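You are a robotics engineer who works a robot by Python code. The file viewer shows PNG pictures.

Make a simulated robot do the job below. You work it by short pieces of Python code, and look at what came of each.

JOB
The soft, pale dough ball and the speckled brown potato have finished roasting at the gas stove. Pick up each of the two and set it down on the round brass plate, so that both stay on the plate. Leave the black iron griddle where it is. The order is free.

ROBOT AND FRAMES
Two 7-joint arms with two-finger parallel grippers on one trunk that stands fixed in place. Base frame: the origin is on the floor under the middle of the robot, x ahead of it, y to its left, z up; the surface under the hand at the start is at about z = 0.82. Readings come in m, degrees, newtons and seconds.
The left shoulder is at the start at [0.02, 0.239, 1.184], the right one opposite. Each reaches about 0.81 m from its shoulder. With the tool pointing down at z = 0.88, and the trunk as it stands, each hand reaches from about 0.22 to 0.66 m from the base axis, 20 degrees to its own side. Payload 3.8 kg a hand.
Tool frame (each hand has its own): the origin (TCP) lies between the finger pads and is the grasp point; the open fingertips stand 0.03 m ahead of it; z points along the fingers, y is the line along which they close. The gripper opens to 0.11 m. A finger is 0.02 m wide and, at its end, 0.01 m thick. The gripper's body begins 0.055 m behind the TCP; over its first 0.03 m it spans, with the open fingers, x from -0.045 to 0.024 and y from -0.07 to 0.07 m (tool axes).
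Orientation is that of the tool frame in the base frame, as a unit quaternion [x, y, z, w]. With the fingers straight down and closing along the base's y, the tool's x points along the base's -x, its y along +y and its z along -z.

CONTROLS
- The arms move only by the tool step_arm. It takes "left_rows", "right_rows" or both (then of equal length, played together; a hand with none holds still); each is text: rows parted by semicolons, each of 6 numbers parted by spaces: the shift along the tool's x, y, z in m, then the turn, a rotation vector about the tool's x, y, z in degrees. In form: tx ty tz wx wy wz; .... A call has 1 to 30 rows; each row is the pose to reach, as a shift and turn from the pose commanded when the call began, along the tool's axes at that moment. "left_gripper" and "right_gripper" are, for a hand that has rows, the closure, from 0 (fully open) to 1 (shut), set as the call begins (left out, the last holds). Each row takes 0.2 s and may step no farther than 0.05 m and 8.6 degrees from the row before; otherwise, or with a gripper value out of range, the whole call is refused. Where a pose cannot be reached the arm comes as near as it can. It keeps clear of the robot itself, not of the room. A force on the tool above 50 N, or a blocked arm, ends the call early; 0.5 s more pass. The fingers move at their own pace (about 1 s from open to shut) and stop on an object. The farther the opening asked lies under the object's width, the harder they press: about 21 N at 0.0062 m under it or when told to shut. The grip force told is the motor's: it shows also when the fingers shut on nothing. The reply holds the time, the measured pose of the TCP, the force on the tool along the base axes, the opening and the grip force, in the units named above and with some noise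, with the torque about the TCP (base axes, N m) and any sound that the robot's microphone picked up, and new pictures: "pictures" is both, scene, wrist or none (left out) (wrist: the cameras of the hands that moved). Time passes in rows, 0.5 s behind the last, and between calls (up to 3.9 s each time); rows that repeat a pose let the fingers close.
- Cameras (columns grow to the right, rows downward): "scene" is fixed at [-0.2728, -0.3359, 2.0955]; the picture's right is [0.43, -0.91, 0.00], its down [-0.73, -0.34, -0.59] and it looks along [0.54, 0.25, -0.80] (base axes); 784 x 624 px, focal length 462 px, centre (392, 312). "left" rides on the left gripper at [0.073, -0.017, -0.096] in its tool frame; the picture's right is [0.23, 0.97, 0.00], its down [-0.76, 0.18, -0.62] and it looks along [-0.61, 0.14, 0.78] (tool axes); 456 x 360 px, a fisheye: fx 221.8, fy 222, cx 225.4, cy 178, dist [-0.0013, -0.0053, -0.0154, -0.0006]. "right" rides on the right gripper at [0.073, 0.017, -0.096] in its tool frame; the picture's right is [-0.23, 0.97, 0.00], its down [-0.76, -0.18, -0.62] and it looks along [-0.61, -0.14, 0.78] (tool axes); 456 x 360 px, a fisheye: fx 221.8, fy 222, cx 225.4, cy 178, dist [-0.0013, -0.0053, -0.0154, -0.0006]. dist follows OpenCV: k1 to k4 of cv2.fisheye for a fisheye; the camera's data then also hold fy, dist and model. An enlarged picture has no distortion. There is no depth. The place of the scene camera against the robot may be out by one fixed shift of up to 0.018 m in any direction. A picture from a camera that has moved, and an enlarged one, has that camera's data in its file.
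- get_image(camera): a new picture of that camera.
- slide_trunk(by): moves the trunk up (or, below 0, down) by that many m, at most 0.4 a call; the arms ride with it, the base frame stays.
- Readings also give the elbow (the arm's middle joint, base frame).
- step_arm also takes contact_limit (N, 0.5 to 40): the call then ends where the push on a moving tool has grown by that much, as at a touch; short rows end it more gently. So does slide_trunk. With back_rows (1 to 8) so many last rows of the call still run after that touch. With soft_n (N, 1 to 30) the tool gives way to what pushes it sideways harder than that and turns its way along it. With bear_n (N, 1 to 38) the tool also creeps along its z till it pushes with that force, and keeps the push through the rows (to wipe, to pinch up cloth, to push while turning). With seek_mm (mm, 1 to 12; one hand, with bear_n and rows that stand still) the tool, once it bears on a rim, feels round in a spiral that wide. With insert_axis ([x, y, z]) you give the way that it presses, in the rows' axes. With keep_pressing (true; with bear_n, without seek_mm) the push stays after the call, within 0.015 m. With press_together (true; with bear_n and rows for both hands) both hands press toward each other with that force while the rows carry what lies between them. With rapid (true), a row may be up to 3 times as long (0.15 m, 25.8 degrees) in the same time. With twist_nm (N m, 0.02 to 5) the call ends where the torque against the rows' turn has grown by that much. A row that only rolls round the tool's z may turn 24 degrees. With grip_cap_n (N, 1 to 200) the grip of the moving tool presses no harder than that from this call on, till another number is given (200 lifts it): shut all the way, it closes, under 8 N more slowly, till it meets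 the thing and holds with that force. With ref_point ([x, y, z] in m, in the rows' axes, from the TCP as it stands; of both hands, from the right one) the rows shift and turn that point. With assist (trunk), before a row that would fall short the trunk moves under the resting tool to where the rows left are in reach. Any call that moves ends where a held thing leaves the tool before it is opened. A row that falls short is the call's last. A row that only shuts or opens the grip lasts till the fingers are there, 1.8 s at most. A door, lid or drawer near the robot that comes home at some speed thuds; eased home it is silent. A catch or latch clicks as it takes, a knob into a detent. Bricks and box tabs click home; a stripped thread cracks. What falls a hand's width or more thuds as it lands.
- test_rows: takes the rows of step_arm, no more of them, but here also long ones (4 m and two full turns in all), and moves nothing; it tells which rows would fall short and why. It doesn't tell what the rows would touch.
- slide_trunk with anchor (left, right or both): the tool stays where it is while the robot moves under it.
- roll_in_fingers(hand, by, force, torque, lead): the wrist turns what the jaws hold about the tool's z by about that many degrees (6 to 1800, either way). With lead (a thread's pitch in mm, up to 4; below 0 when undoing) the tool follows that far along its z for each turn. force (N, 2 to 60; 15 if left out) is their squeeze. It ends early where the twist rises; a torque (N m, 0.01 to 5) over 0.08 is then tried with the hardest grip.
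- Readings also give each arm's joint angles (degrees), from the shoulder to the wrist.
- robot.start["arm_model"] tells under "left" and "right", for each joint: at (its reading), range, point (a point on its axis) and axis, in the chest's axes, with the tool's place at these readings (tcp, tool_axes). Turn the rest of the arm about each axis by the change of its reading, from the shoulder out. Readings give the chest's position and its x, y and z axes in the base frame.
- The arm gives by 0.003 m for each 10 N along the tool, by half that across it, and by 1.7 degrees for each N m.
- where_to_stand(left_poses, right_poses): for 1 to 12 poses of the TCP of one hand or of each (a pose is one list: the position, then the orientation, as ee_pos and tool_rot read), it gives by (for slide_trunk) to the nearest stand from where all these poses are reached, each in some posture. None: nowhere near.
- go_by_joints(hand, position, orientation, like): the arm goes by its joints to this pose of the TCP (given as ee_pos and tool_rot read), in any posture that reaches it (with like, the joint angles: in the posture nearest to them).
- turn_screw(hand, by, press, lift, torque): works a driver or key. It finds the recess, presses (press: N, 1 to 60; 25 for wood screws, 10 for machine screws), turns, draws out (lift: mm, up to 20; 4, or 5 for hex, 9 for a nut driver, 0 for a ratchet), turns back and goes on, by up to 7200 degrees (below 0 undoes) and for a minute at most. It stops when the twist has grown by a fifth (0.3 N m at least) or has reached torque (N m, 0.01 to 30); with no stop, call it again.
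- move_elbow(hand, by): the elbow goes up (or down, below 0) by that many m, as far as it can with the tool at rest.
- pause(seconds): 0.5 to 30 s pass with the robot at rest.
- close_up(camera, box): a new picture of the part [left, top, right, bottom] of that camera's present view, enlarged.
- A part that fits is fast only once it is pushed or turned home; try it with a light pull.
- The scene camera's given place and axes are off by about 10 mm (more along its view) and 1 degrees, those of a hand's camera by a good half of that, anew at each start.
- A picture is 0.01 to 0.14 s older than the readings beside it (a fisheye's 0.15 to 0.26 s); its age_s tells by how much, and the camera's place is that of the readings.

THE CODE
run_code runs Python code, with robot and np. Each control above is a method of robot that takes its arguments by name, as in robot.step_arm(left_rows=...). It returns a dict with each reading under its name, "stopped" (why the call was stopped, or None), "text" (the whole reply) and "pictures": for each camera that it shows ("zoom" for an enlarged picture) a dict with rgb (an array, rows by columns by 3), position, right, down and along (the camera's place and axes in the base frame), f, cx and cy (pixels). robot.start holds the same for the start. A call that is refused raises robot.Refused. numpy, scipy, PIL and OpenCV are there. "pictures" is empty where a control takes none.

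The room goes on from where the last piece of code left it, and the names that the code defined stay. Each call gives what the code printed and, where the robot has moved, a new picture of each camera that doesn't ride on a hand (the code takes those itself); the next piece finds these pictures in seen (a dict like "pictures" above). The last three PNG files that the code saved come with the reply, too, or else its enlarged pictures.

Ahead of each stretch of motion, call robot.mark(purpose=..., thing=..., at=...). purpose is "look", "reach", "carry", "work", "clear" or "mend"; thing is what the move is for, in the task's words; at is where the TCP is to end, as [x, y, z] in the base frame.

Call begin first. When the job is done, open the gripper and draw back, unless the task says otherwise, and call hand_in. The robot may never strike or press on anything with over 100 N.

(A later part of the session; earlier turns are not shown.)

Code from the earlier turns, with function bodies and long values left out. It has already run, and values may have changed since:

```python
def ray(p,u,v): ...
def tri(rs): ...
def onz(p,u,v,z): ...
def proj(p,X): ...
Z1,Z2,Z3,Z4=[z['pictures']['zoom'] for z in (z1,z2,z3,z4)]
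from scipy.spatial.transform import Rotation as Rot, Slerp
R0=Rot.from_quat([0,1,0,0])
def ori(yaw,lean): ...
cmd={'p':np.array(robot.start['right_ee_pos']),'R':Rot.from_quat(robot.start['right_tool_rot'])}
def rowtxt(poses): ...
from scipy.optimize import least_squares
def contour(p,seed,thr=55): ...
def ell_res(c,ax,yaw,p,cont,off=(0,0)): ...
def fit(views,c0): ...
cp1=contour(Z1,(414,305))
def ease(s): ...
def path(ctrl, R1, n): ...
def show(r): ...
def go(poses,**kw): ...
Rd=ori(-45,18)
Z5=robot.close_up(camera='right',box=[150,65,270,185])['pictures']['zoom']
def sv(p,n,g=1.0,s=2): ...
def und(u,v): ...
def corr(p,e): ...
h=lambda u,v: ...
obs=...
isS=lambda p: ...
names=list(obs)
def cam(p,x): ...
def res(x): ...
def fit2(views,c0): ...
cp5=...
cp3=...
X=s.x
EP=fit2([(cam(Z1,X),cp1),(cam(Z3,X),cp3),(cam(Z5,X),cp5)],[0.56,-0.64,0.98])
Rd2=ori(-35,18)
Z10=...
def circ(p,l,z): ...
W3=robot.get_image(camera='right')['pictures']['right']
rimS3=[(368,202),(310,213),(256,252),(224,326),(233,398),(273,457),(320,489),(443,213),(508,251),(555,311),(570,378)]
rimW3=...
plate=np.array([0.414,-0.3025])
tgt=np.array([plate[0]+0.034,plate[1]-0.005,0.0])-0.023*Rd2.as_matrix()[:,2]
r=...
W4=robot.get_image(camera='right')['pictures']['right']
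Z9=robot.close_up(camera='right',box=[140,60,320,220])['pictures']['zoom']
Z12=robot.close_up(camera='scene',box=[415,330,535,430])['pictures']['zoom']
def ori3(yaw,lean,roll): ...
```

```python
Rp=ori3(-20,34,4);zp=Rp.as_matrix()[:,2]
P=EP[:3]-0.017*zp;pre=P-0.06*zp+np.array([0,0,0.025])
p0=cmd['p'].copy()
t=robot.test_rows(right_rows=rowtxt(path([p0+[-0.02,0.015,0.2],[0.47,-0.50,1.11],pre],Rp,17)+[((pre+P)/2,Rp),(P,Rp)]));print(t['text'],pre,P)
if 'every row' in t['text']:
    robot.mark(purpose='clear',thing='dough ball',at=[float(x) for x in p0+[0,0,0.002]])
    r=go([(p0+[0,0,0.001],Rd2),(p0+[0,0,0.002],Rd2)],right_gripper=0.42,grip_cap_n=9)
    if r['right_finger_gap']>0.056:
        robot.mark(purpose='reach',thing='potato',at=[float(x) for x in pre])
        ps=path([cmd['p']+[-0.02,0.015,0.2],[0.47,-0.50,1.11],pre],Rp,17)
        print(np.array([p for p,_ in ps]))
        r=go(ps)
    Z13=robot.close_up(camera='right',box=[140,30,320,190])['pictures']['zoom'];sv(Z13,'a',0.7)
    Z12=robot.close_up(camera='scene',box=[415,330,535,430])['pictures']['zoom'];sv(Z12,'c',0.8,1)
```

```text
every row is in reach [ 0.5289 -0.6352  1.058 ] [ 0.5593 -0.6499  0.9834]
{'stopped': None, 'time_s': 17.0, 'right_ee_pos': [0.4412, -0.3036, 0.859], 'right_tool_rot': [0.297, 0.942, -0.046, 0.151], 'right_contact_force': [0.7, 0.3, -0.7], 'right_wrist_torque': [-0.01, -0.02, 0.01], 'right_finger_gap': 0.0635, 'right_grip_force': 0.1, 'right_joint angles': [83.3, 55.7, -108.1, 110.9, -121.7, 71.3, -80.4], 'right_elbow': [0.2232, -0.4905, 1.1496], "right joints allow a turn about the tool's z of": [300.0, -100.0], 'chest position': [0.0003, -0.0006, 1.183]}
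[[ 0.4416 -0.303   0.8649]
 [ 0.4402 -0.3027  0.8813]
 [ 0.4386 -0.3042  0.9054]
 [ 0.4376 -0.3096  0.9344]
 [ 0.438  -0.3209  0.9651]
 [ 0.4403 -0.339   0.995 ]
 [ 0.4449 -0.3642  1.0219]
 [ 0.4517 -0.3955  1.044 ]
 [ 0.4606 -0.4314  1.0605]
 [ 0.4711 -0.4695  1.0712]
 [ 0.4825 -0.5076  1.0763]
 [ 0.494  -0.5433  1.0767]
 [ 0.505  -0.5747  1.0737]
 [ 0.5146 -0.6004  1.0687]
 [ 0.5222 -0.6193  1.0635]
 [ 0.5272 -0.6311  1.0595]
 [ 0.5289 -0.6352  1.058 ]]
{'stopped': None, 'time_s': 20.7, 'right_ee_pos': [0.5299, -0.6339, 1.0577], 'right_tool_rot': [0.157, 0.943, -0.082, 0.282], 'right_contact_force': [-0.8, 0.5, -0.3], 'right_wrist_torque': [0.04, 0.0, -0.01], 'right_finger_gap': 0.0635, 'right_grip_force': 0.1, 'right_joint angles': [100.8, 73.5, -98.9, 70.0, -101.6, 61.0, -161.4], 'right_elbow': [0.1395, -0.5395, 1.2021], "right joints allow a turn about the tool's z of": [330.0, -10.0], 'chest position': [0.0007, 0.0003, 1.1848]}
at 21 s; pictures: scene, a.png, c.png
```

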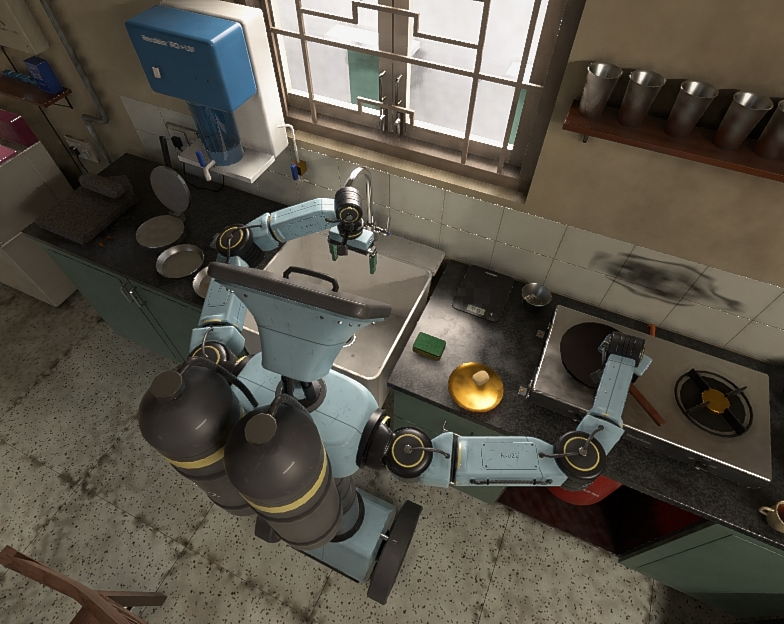

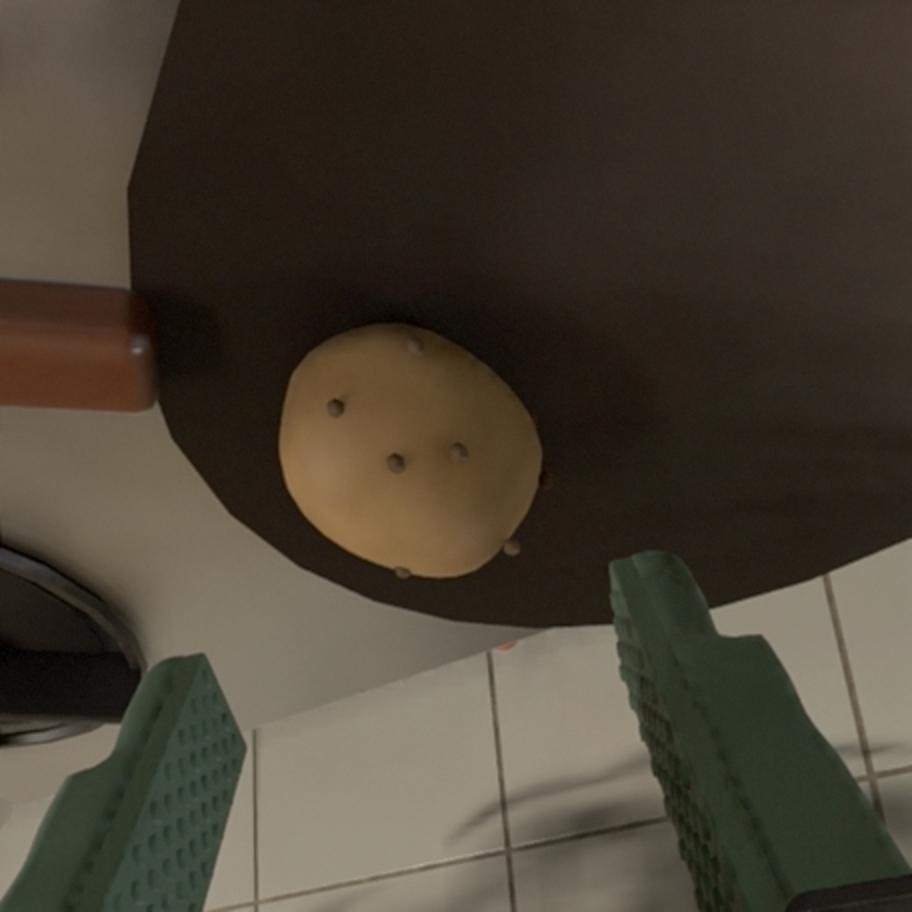

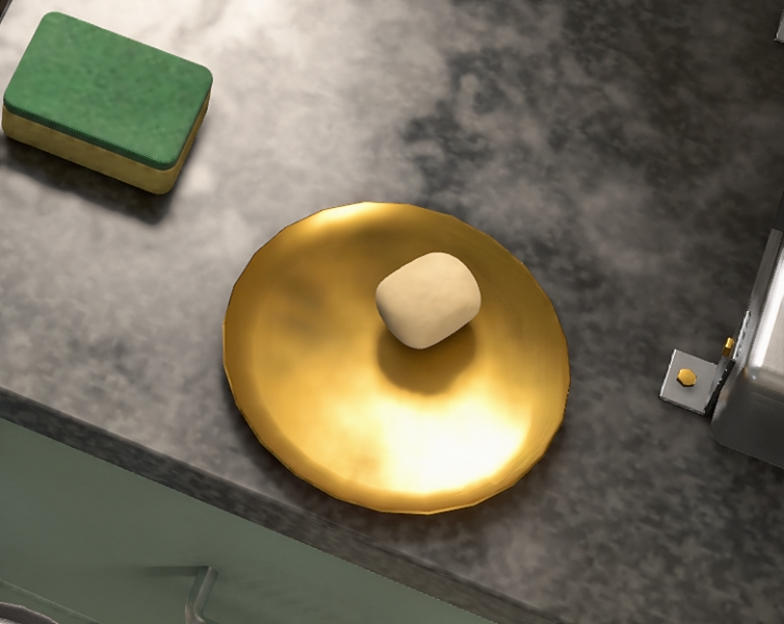

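```python
for n in 'ABCDEFG': print(n,proj(cam(Z13,X),X[20+3*names.index(n):23+3*names.index(n)])*2)
for n,a in dict(A=(396,463),B=(459,452),C=(336,408),D=(415,346),E=(545,480),F=(512,548),G=(402,573)).items(): obs[n].append((Z13,h(*a)))
obs['bolt1'].append((Z10,h(196,671)));obs['T'].append((Z10,h(707,686)))
s=least_squares(res,X,x_scale=0.01);X=s.x;sd=np.sqrt(np.diag(np.linalg.inv(s.jac.T@s.jac)))
print(s.cost,len(s.fun));print('scene',X[:3],np.degrees(X[3:6]),'hand',X[6:9],np.degrees(X[9:12]))
print('plate',X[12:16],sd[12:16],'griddle',X[16:20],sd[16:20])
cp13=np.array([h(*a) for a in [(279,440),(290,378),(320,343),(385,322),(440,335),(495,373),(533,420),(542,465),(528,510),(490,560),(445,577),(390,568),(335,542),(293,497)]])
EP=fit2([(cam(Z1,X),cp1),(cam(Z3,X),cp3),(cam(Z5,X),cp5),(cam(Z13,X),cp13)],[0.56,-0.64,0.98])
H=tri([ray(cam(Z13,X),*h(140,346)),ray(cam(Z1,X),448,411)]);H2=tri([ray(cam(Z13,X),*h(148,405)),ray(cam(Z1,X),473,401)]);print('handle',H,H2)
P=EP[:3]-0.017*zp
print('P',P,'handle in tool',Rp.inv().apply(H[0]-P),Rp.inv().apply(H2[0]-P))
for y in (-0.05,-0.04,-0.025,0.025,0.04,0.05):
    c=P+Rp.apply([0.008,y,0.03]);print(y,c,np.linalg.norm(c[:2]-X[16:18]))
for y in (-0.033,0.033):
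    c=np.array([0.5535,-0.5579,0.9865])+Rd.apply([0.008,y,0.03]);print('touched',c,np.linalg.norm(c[:2]-X[16:18]))
print('dough now',onz(cam(Z12,X),428,300,0.84),circ(Z12,rimS3+[(420,514),(490,498),(545,450)],0.83))
```

```text
A [395.6075 457.2899]
B [459.9397 446.5254]
C [335.5263 401.7652]
D [410.8485 336.0236]
E [547.7766 475.3124]
F [513.1601 542.1281]
G [403.4133 568.9404]
14.426957558229391 142
scene [ 0.0047  0.0101 -0.024 ] [0.0671 0.0266 0.3881] hand [ 0.0011  0.0032 -0.0004] [-0.378   0.2544  0.074 ]
plate [ 0.4871 -0.294   0.832   0.0846] [0.0012 0.0009 0.0039 0.0006] griddle [ 0.5981 -0.6009  0.9521  0.1159] [0.0013 0.001  0.0027 0.0007]
c [ 0.5681 -0.6534  0.972 ] ax [0.0322 0.0239 0.0213] yaw 11.45777248283702 cost 84.74900500243723
handle (array([ 0.5184, -0.6828,  0.9641]), [0.0007499655253831565, 0.0007499655253832349]) (array([ 0.5321, -0.6955,  0.9615]), [0.00017000522106977176, 0.0001700052210696271])
P [ 0.5596 -0.6493  0.9861] handle in tool [ 0.0366 -0.0439  0.0056] [ 0.024  -0.051   0.0179]
-0.05 [ 0.5513 -0.7015  0.9603] 0.1109433742284273
-0.04 [ 0.5547 -0.6922  0.9596] 0.1010079379642377
-0.025 [ 0.5599 -0.6781  0.9585] 0.0861222135373561
0.025 [ 0.5769 -0.6312  0.955 ] 0.03695937029001675
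0.04 [ 0.582  -0.6172  0.954 ] 0.022824078339426502
0.05 [ 0.5854 -0.6078  0.9533] 0.014364924660787782
touched [ 0.5313 -0.5824  0.9555] 0.06922797673064582
touched [ 0.578  -0.5357  0.9555] 0.06818357400614021
dough now [ 0.4437 -0.3064  0.84  ] (array([ 0.415 , -0.3004]), np.float64(0.0852627024891738))
at 21 s; pictures: none, as the robot has not moved
```

```python
P=EP[:3]-0.019*zp+np.array([0,0,0.0015])
ps=path([P-0.02*zp+[0,0,0.012],P],Rp,7)
t=robot.test_rows(right_rows=rowtxt(ps));print(t['text'],P)
if 'every row' in t['text']:
    robot.mark(purpose='reach',thing='potato',at=[float(x) for x in P])
    r=go(ps,right_gripper=0.33)
    Z14=robot.close_up(camera='right',box=[140,60,320,220])['pictures']['zoom'];sv(Z14,'a',0.7)
    print(proj(cam(Z14,X),EP[:3])*2)
```

```text
every row is in reach [ 0.5585 -0.6488  0.9892]
{'stopped': None, 'time_s': 22.6, 'right_ee_pos': [0.5578, -0.6508, 0.9899], 'right_tool_rot': [0.157, 0.943, -0.082, 0.282], 'right_contact_force': [1.1, 0.6, 0.3], 'right_wrist_torque': [-0.01, -0.02, -0.04], 'right_finger_gap': 0.0734, 'right_grip_force': 0.1, 'right_joint angles': [90.6, 66.5, -99.4, 56.9, -96.4, 50.2, -166.3], 'right_elbow': [0.178, -0.5222, 1.1817], "right joints allow a turn about the tool's z of": [340.0, 0.0], 'chest position': [0.0006, 0.0003, 1.1848]}
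[418.2621 535.6456]
at 23 s; pictures: scene, a.png
```

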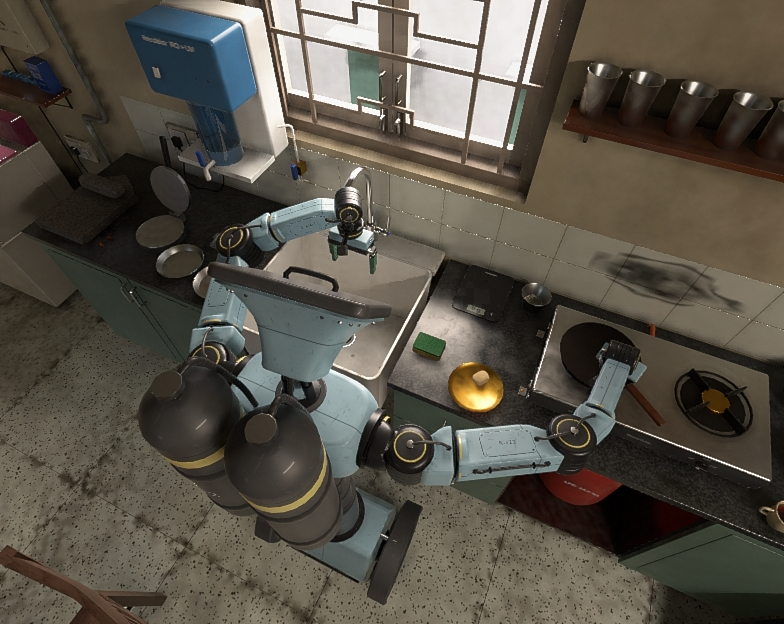

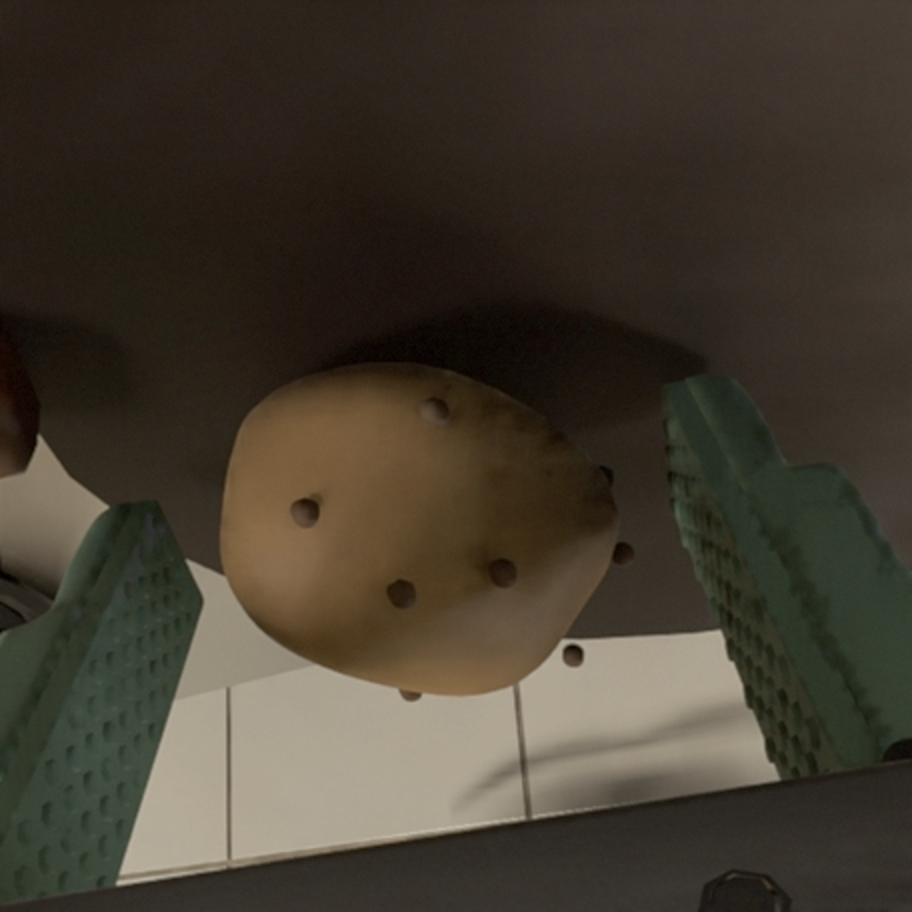

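```python
robot.mark(purpose='reach',thing='potato',at=[float(x) for x in P])
r=go([(P,Rp)],right_gripper=1.0,grip_cap_n=8)
Z15=robot.close_up(camera='right',box=[140,60,320,220])['pictures']['zoom'];sv(Z15,'a',0.7)
```

```text
{'stopped': None, 'time_s': 24.3, 'right_ee_pos': [0.5578, -0.6506, 0.9901], 'right_tool_rot': [0.157, 0.943, -0.082, 0.282], 'right_contact_force': [-0.9, -0.4, -0.7], 'right_mean force': [0.28, -0.04, 0.14], 'right_wrist_torque': [0.01, 0.02, -0.03], 'right_finger_gap': 0.0468, 'right_grip_force': 8.2, 'right_joint angles': [90.6, 66.5, -99.3, 56.9, -96.4, 50.2, -166.3], 'right_elbow': [0.178, -0.5222, 1.1817], "right joints allow a turn about the tool's z of": [340.0, 0.0], 'chest position': [0.0006, 0.0003, 1.1848]}
at 24 s; pictures: scene, a.png
```

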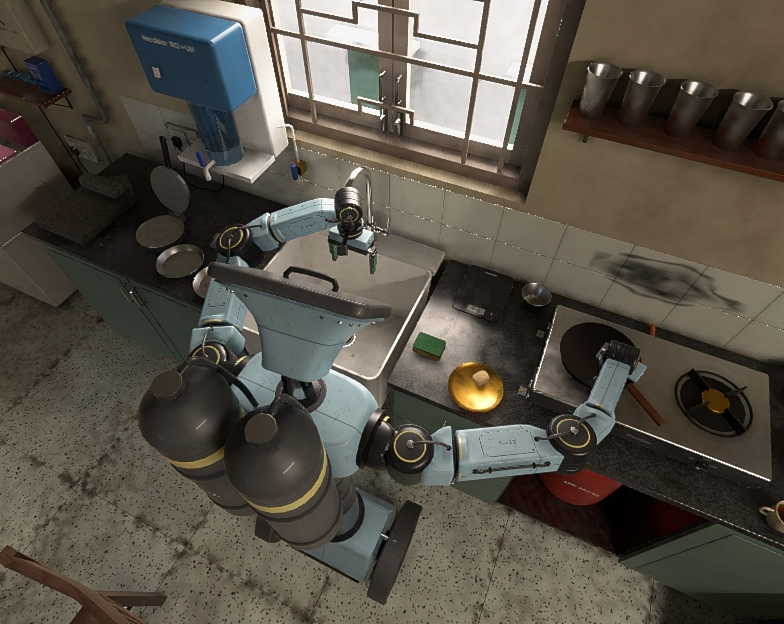

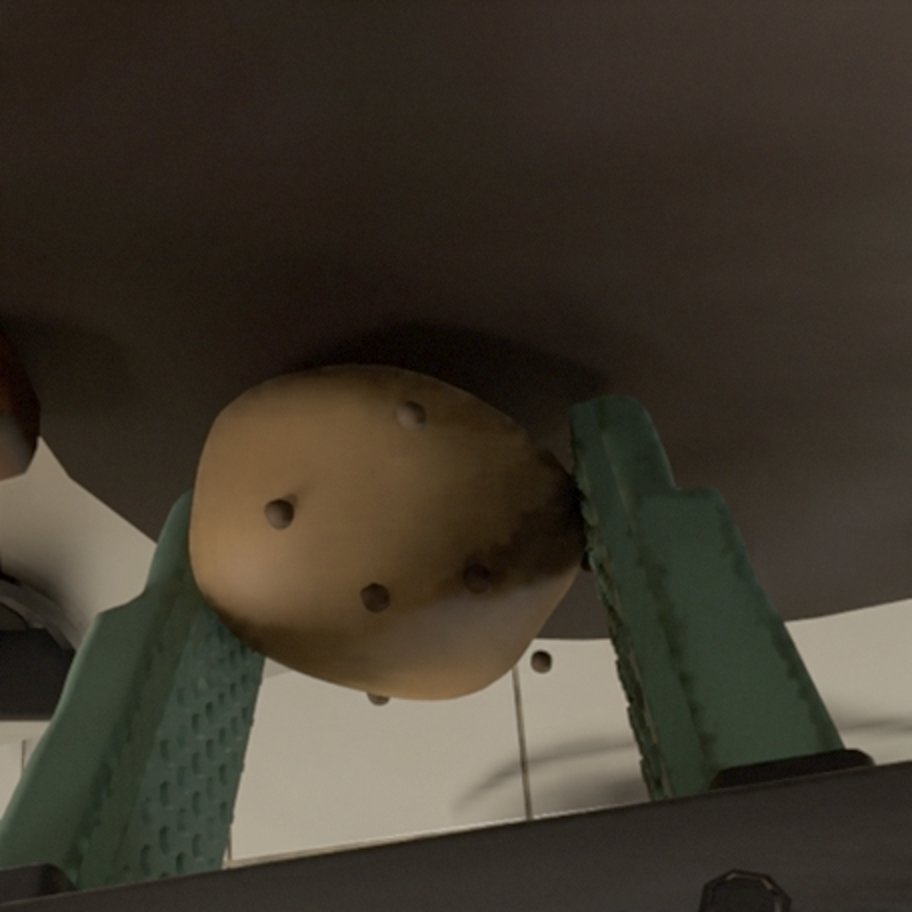

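```python
inT=np.array([0.002,-0.003,0.020])
Rp2=ori3(-5,34,4)
tgt=np.array([0.381,-0.299,0])-Rp2.apply(inT);tgt[2]=0.880
ps=path([P+[-0.015,0.01,0.10],[0.42,-0.42,1.08],[tgt[0]-0.005,tgt[1],1.03],tgt],Rp2,19)
t=robot.test_rows(right_rows=rowtxt(ps+[(tgt-[0,0,0.022],Rp2)]));print(t['text'],tgt)
if 'every row' in t['text']:
    robot.mark(purpose='carry',thing='potato',at=[float(tgt[0]),float(tgt[1]),0.861])
    r=go(ps)
    W5=robot.get_image(camera='right')['pictures']['right'];sv(W5,'a',0.8)
    Z15=robot.close_up(camera='right',box=[140,60,320,220])['pictures']['zoom'];sv(Z15,'b',0.7)
    Z16=robot.close_up(camera='scene',box=[415,330,535,430])['pictures']['zoom'];sv(Z16,'c',0.8,1)
```

```text
every row is in reach [ 0.3719 -0.294   0.88  ]
{'stopped': None, 'time_s': 28.5, 'right_ee_pos': [0.3718, -0.2956, 0.8804], 'right_tool_rot': [0.032, 0.955, -0.044, 0.29], 'right_contact_force': [-0.3, -0.3, -1.4], 'right_wrist_torque': [-0.01, 0.01, 0.0], 'right_finger_gap': 0.0468, 'right_grip_force': 8.0, 'right_joint angles': [80.5, 68.8, -113.8, 135.7, -153.3, 70.0, -91.2], 'right_elbow': [0.1592, -0.5288, 1.1486], "right joints allow a turn about the tool's z of": [280.0, -90.0], 'chest position': [0.0006, 0.0003, 1.185]}
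at 28 s; pictures: scene, a.png, b.png, c.png
```

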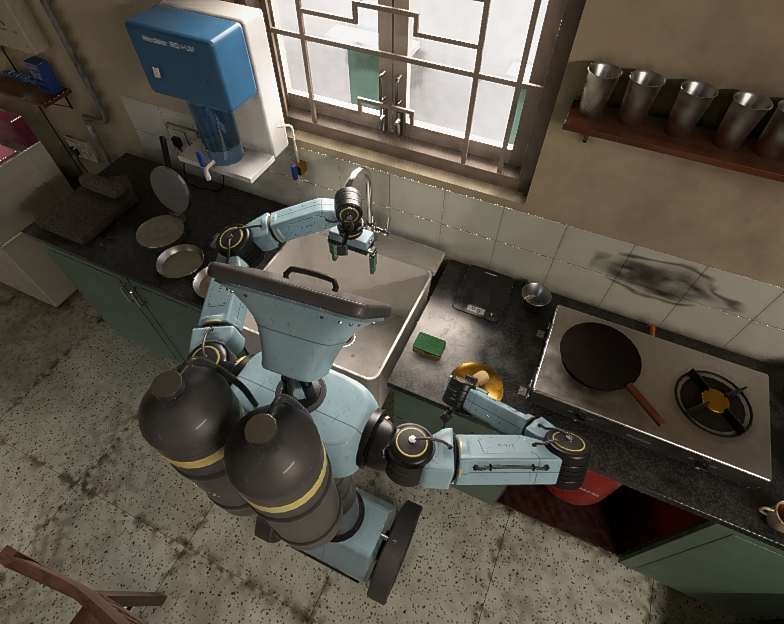

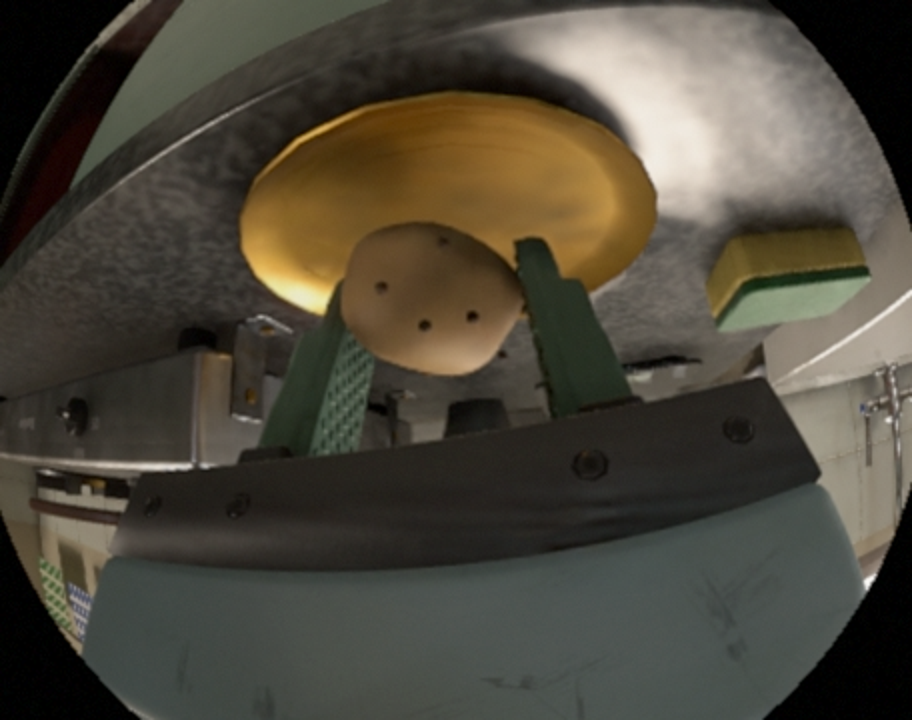

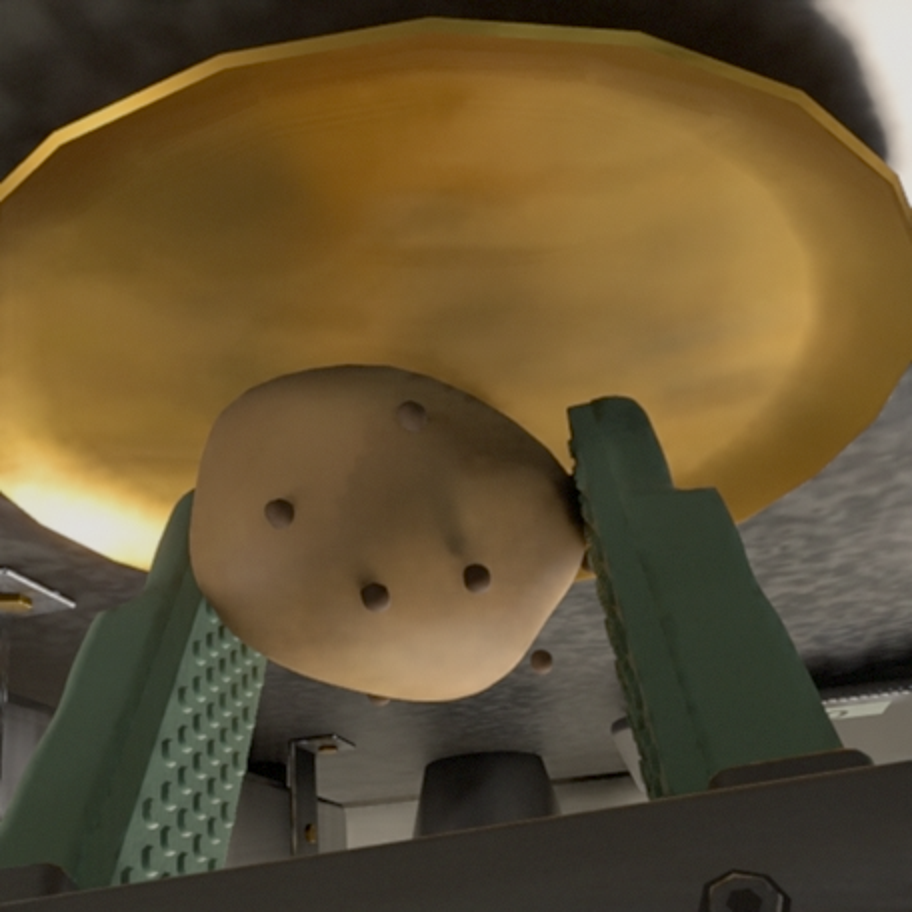

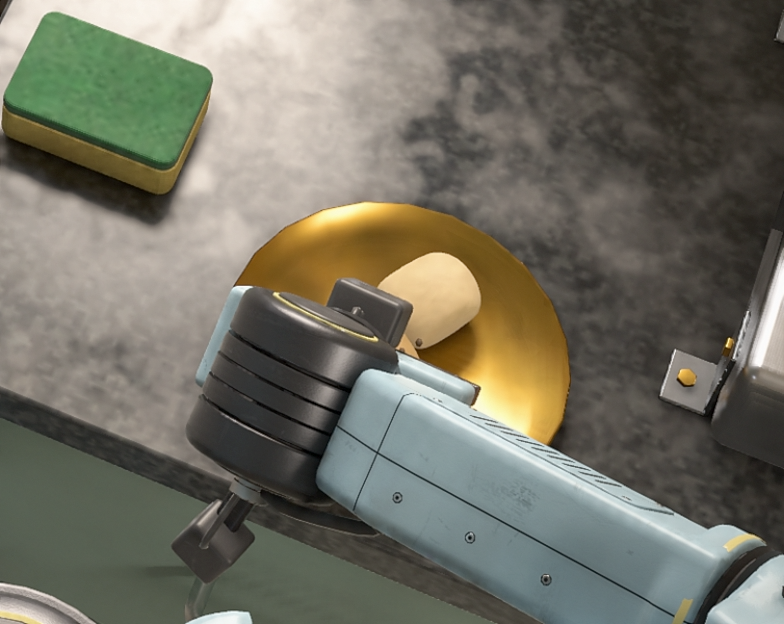

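```python
robot.mark(purpose='carry',thing='potato',at=[float(tgt[0]),float(tgt[1]),0.859])
r=go([(tgt-[0,0,d],Rp2) for d in (0.005,0.010,0.014,0.017,0.0195,0.0215)],contact_limit=3.0)
Z15=robot.close_up(camera='right',box=[140,60,320,220])['pictures']['zoom'];sv(Z15,'b',0.7)
Z16=robot.close_up(camera='scene',box=[415,330,535,430])['pictures']['zoom'];sv(Z16,'c',0.8,1)
```

```text
{'stopped': None, 'time_s': 30.0, 'right_ee_pos': [0.372, -0.2929, 0.86], 'right_tool_rot': [0.032, 0.955, -0.044, 0.29], 'right_contact_force': [0.0, 0.2, -1.3], 'right_wrist_torque': [0.0, -0.01, -0.02], 'right_finger_gap': 0.0468, 'right_grip_force': 7.9, 'right_joint angles': [79.6, 66.9, -116.9, 133.3, -156.7, 68.3, -88.4], 'right_elbow': [0.1644, -0.5236, 1.1447], "right joints allow a turn about the tool's z of": [280.0, -100.0], 'chest position': [0.0006, 0.0003, 1.1851]}
at 30 s; pictures: scene, b.png, c.png
```

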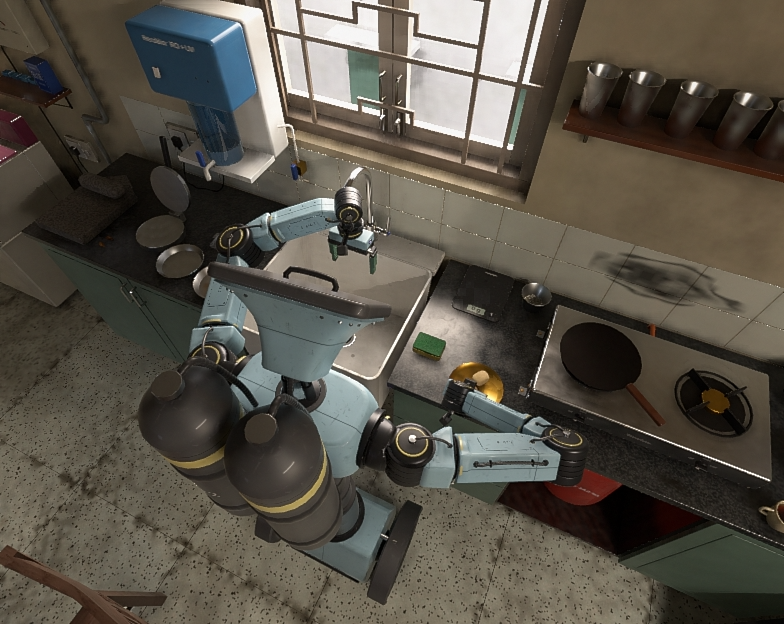

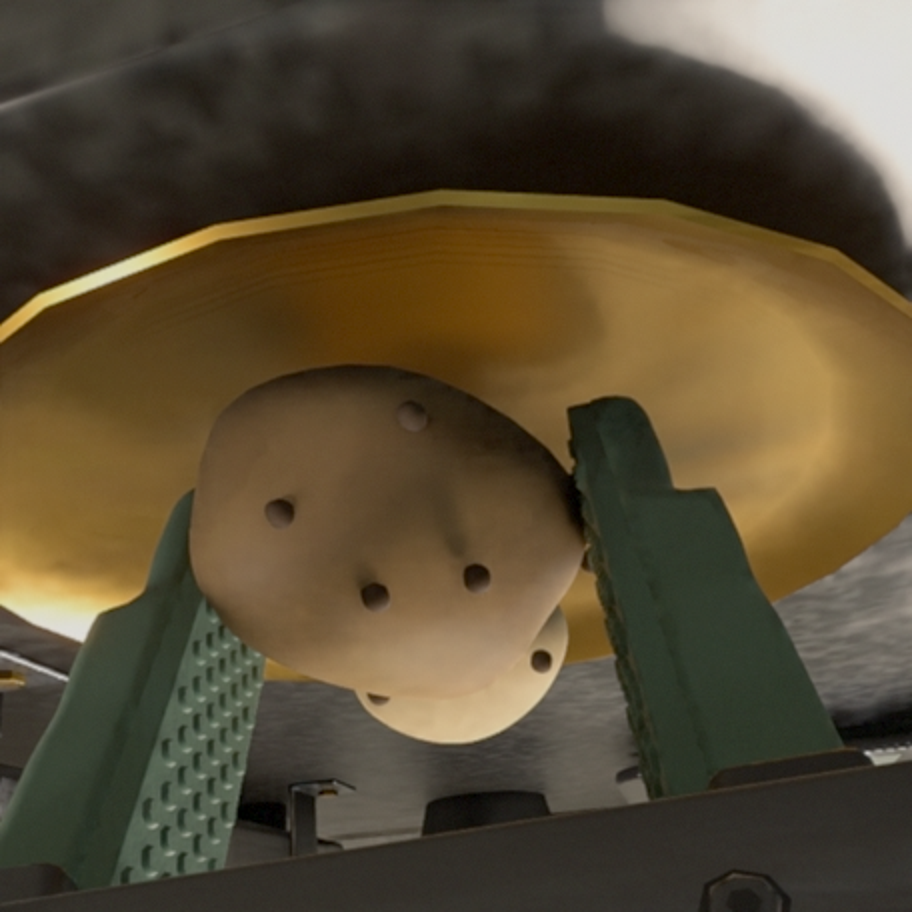

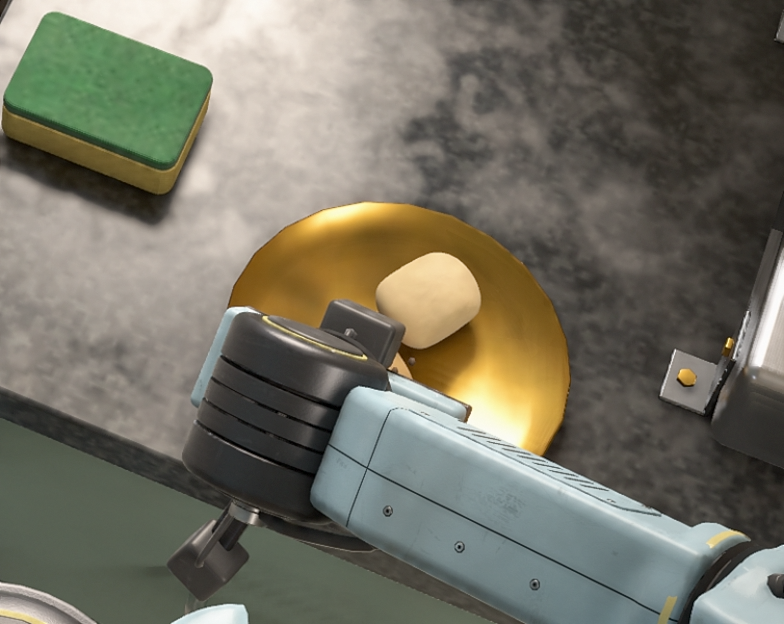

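```python
p0=cmd['p'].copy()
robot.mark(purpose='carry',thing='potato',at=[float(p0[0]),float(p0[1]),float(p0[2]-0.004)])
r=go([(p0-[0,0,d],Rp2) for d in (0.0015,0.003,0.004)],contact_limit=2.0)
Z15=robot.close_up(camera='right',box=[140,60,320,220])['pictures']['zoom'];sv(Z15,'b',0.7)
```

```text
{'stopped': "stopped in row 3 (right hand): the force on the tool changed by as much as was asked; the commanded pose now lies on the row's line, as far along as the tool got", 'time_s': 31.1, 'right_ee_pos': [0.3711, -0.2936, 0.8586], 'right_tool_rot': [0.032, 0.955, -0.044, 0.29], 'right_contact_force': [-0.1, -0.2, -0.1], 'right_wrist_torque': [0.04, 0.01, -0.01], 'right_finger_gap': 0.0468, 'right_grip_force': 8.5, 'right_joint angles': [79.4, 67.0, -116.9, 133.3, -157.0, 68.2, -88.3], 'right_elbow': [0.167, -0.5234, 1.1444], "right joints allow a turn about the tool's z of": [280.0, -100.0], 'chest position': [0.0005, 0.0003, 1.1851]}
at 31 s; pictures: scene, b.png
```

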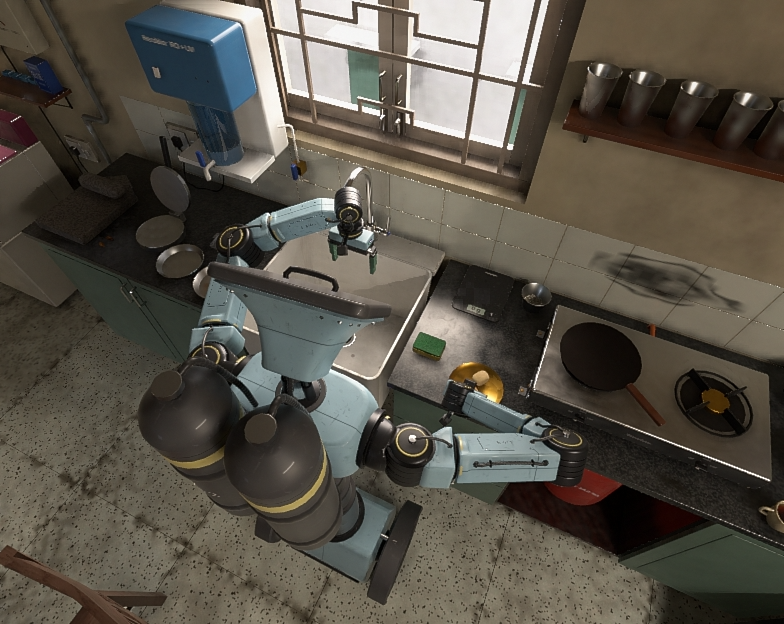

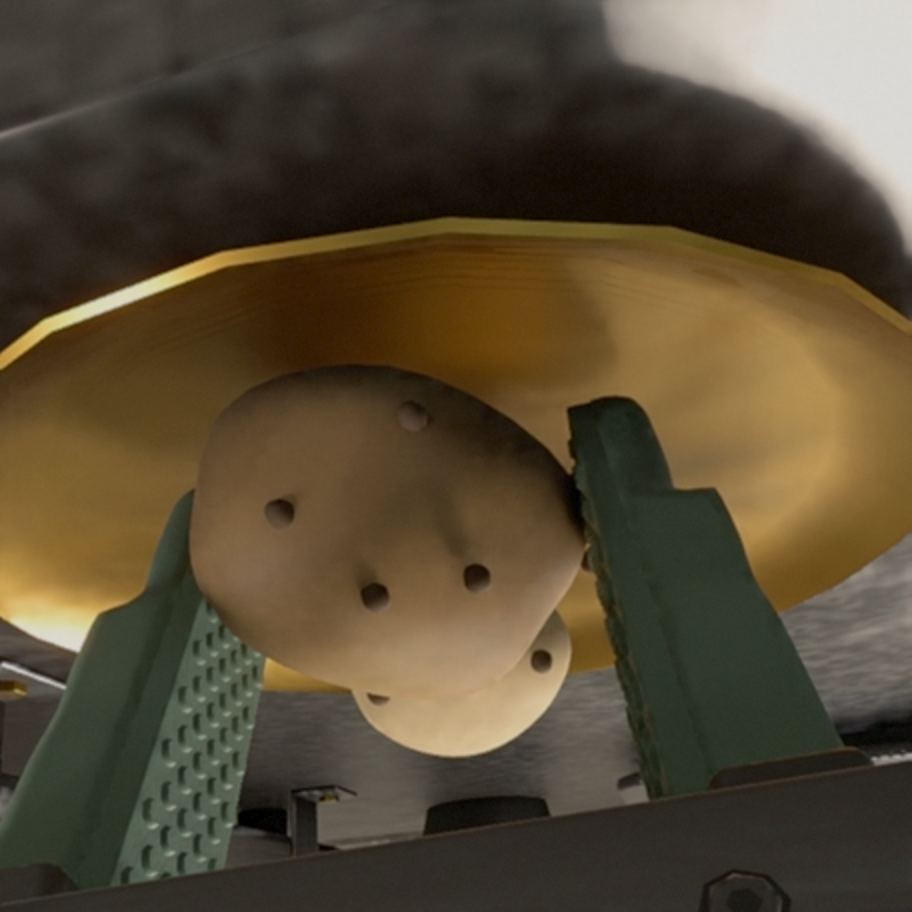

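```python
p0=cmd['p'].copy();Rn=cmd['R']
end=np.array([0.40,-0.31,1.04]);Re=ori3(-12,15,0)
t=robot.test_rows(right_rows=rowtxt(path([p0+[-0.012,0,0.09],end],Re,10)));print(t['text'])
if 'every row' in t['text']:
    robot.mark(purpose='clear',thing='potato',at=[float(x) for x in end])
    r=go([(p0,Rn),(p0+[0,0,0.002],Rn)],right_gripper=0.35)
    if r['right_finger_gap']>0.064:
        r=go(path([p0+[-0.012,0,0.09],end],Re,10))
W6=robot.get_image(camera='right')['pictures']['right'];sv(W6,'a',0.8)
Z17=robot.close_up(camera='scene',box=[550,300,680,430])['pictures']['zoom'];sv(Z17,'b',1,1)
Z16=robot.close_up(camera='scene',box=[415,330,535,430])['pictures']['zoom'];sv(Z16,'c',0.8,1)
```

```text
every row is in reach
{'stopped': None, 'time_s': 32.0, 'right_ee_pos': [0.371, -0.2937, 0.8603], 'right_tool_rot': [0.032, 0.955, -0.044, 0.29], 'right_contact_force': [-0.5, -0.3, -0.7], 'right_wrist_torque': [-0.02, 0.04, -0.02], 'right_finger_gap': 0.0713, 'right_grip_force': 0.0, 'right_joint angles': [79.6, 67.1, -116.8, 133.6, -156.7, 68.3, -88.5], 'right_elbow': [0.166, -0.5249, 1.1437], "right joints allow a turn about the tool's z of": [280.0, -100.0], 'chest position': [0.0006, 0.0003, 1.1852]}
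{'stopped': None, 'time_s': 34.4, 'right_ee_pos': [0.4014, -0.3109, 1.04], 'right_tool_rot': [0.103, 0.986, -0.016, 0.132], 'right_contact_force': [-0.1, 0.2, -0.1], 'right_wrist_torque': [0.01, 0.04, 0.0], 'right_finger_gap': 0.0713, 'right_grip_force': 0.1, 'right_joint angles': [105.9, 68.9, -100.5, 125.2, -97.1, 84.7, -111.6], 'right_elbow': [0.1615, -0.5318, 1.2183], "right joints allow a turn about the tool's z of": [280.0, -60.0], 'chest position': [0.0005, 0.0002, 1.1846]}
at 34 s; pictures: scene, a.png, b.png, c.png
```

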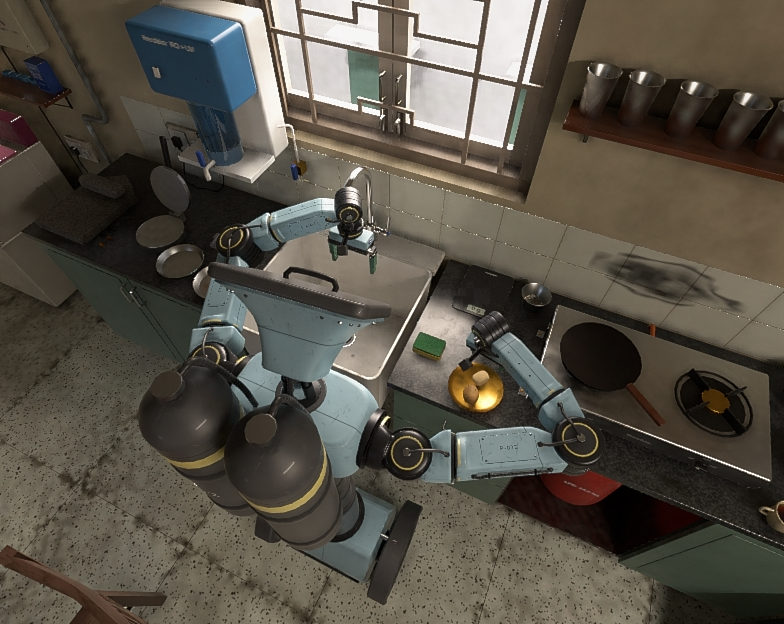

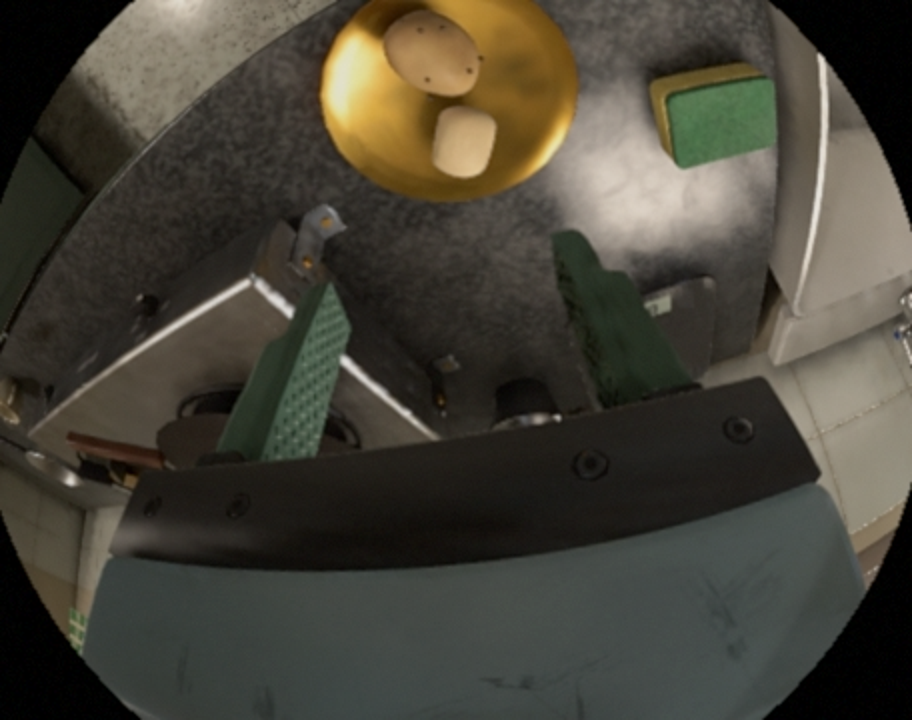

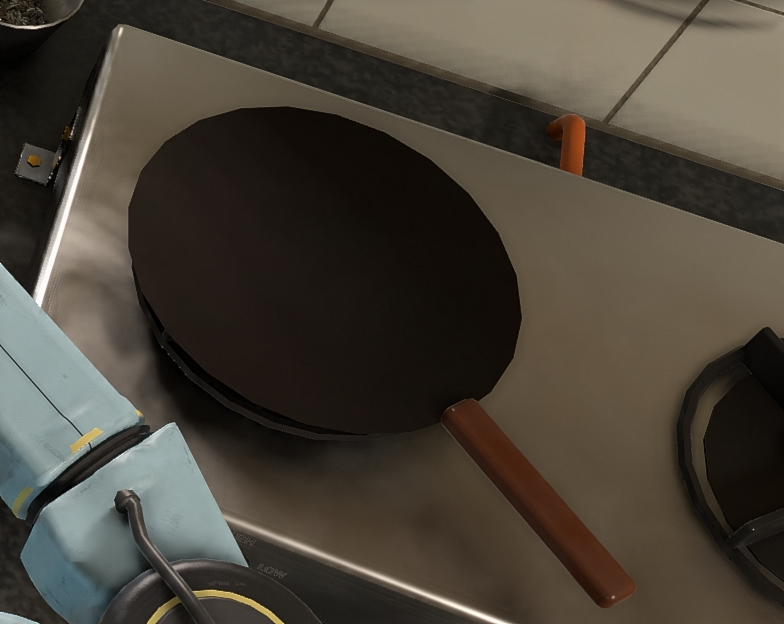

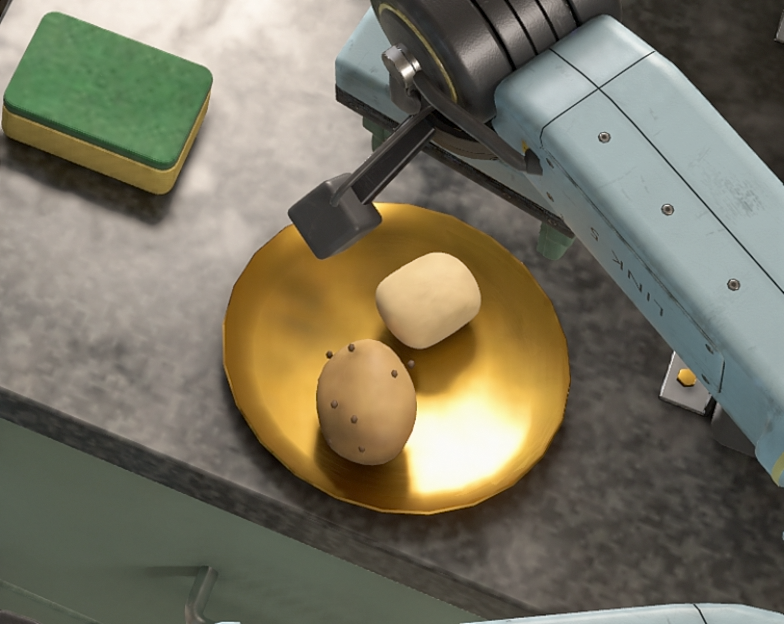

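Request:
hand_in()

```text
Handed in.
```

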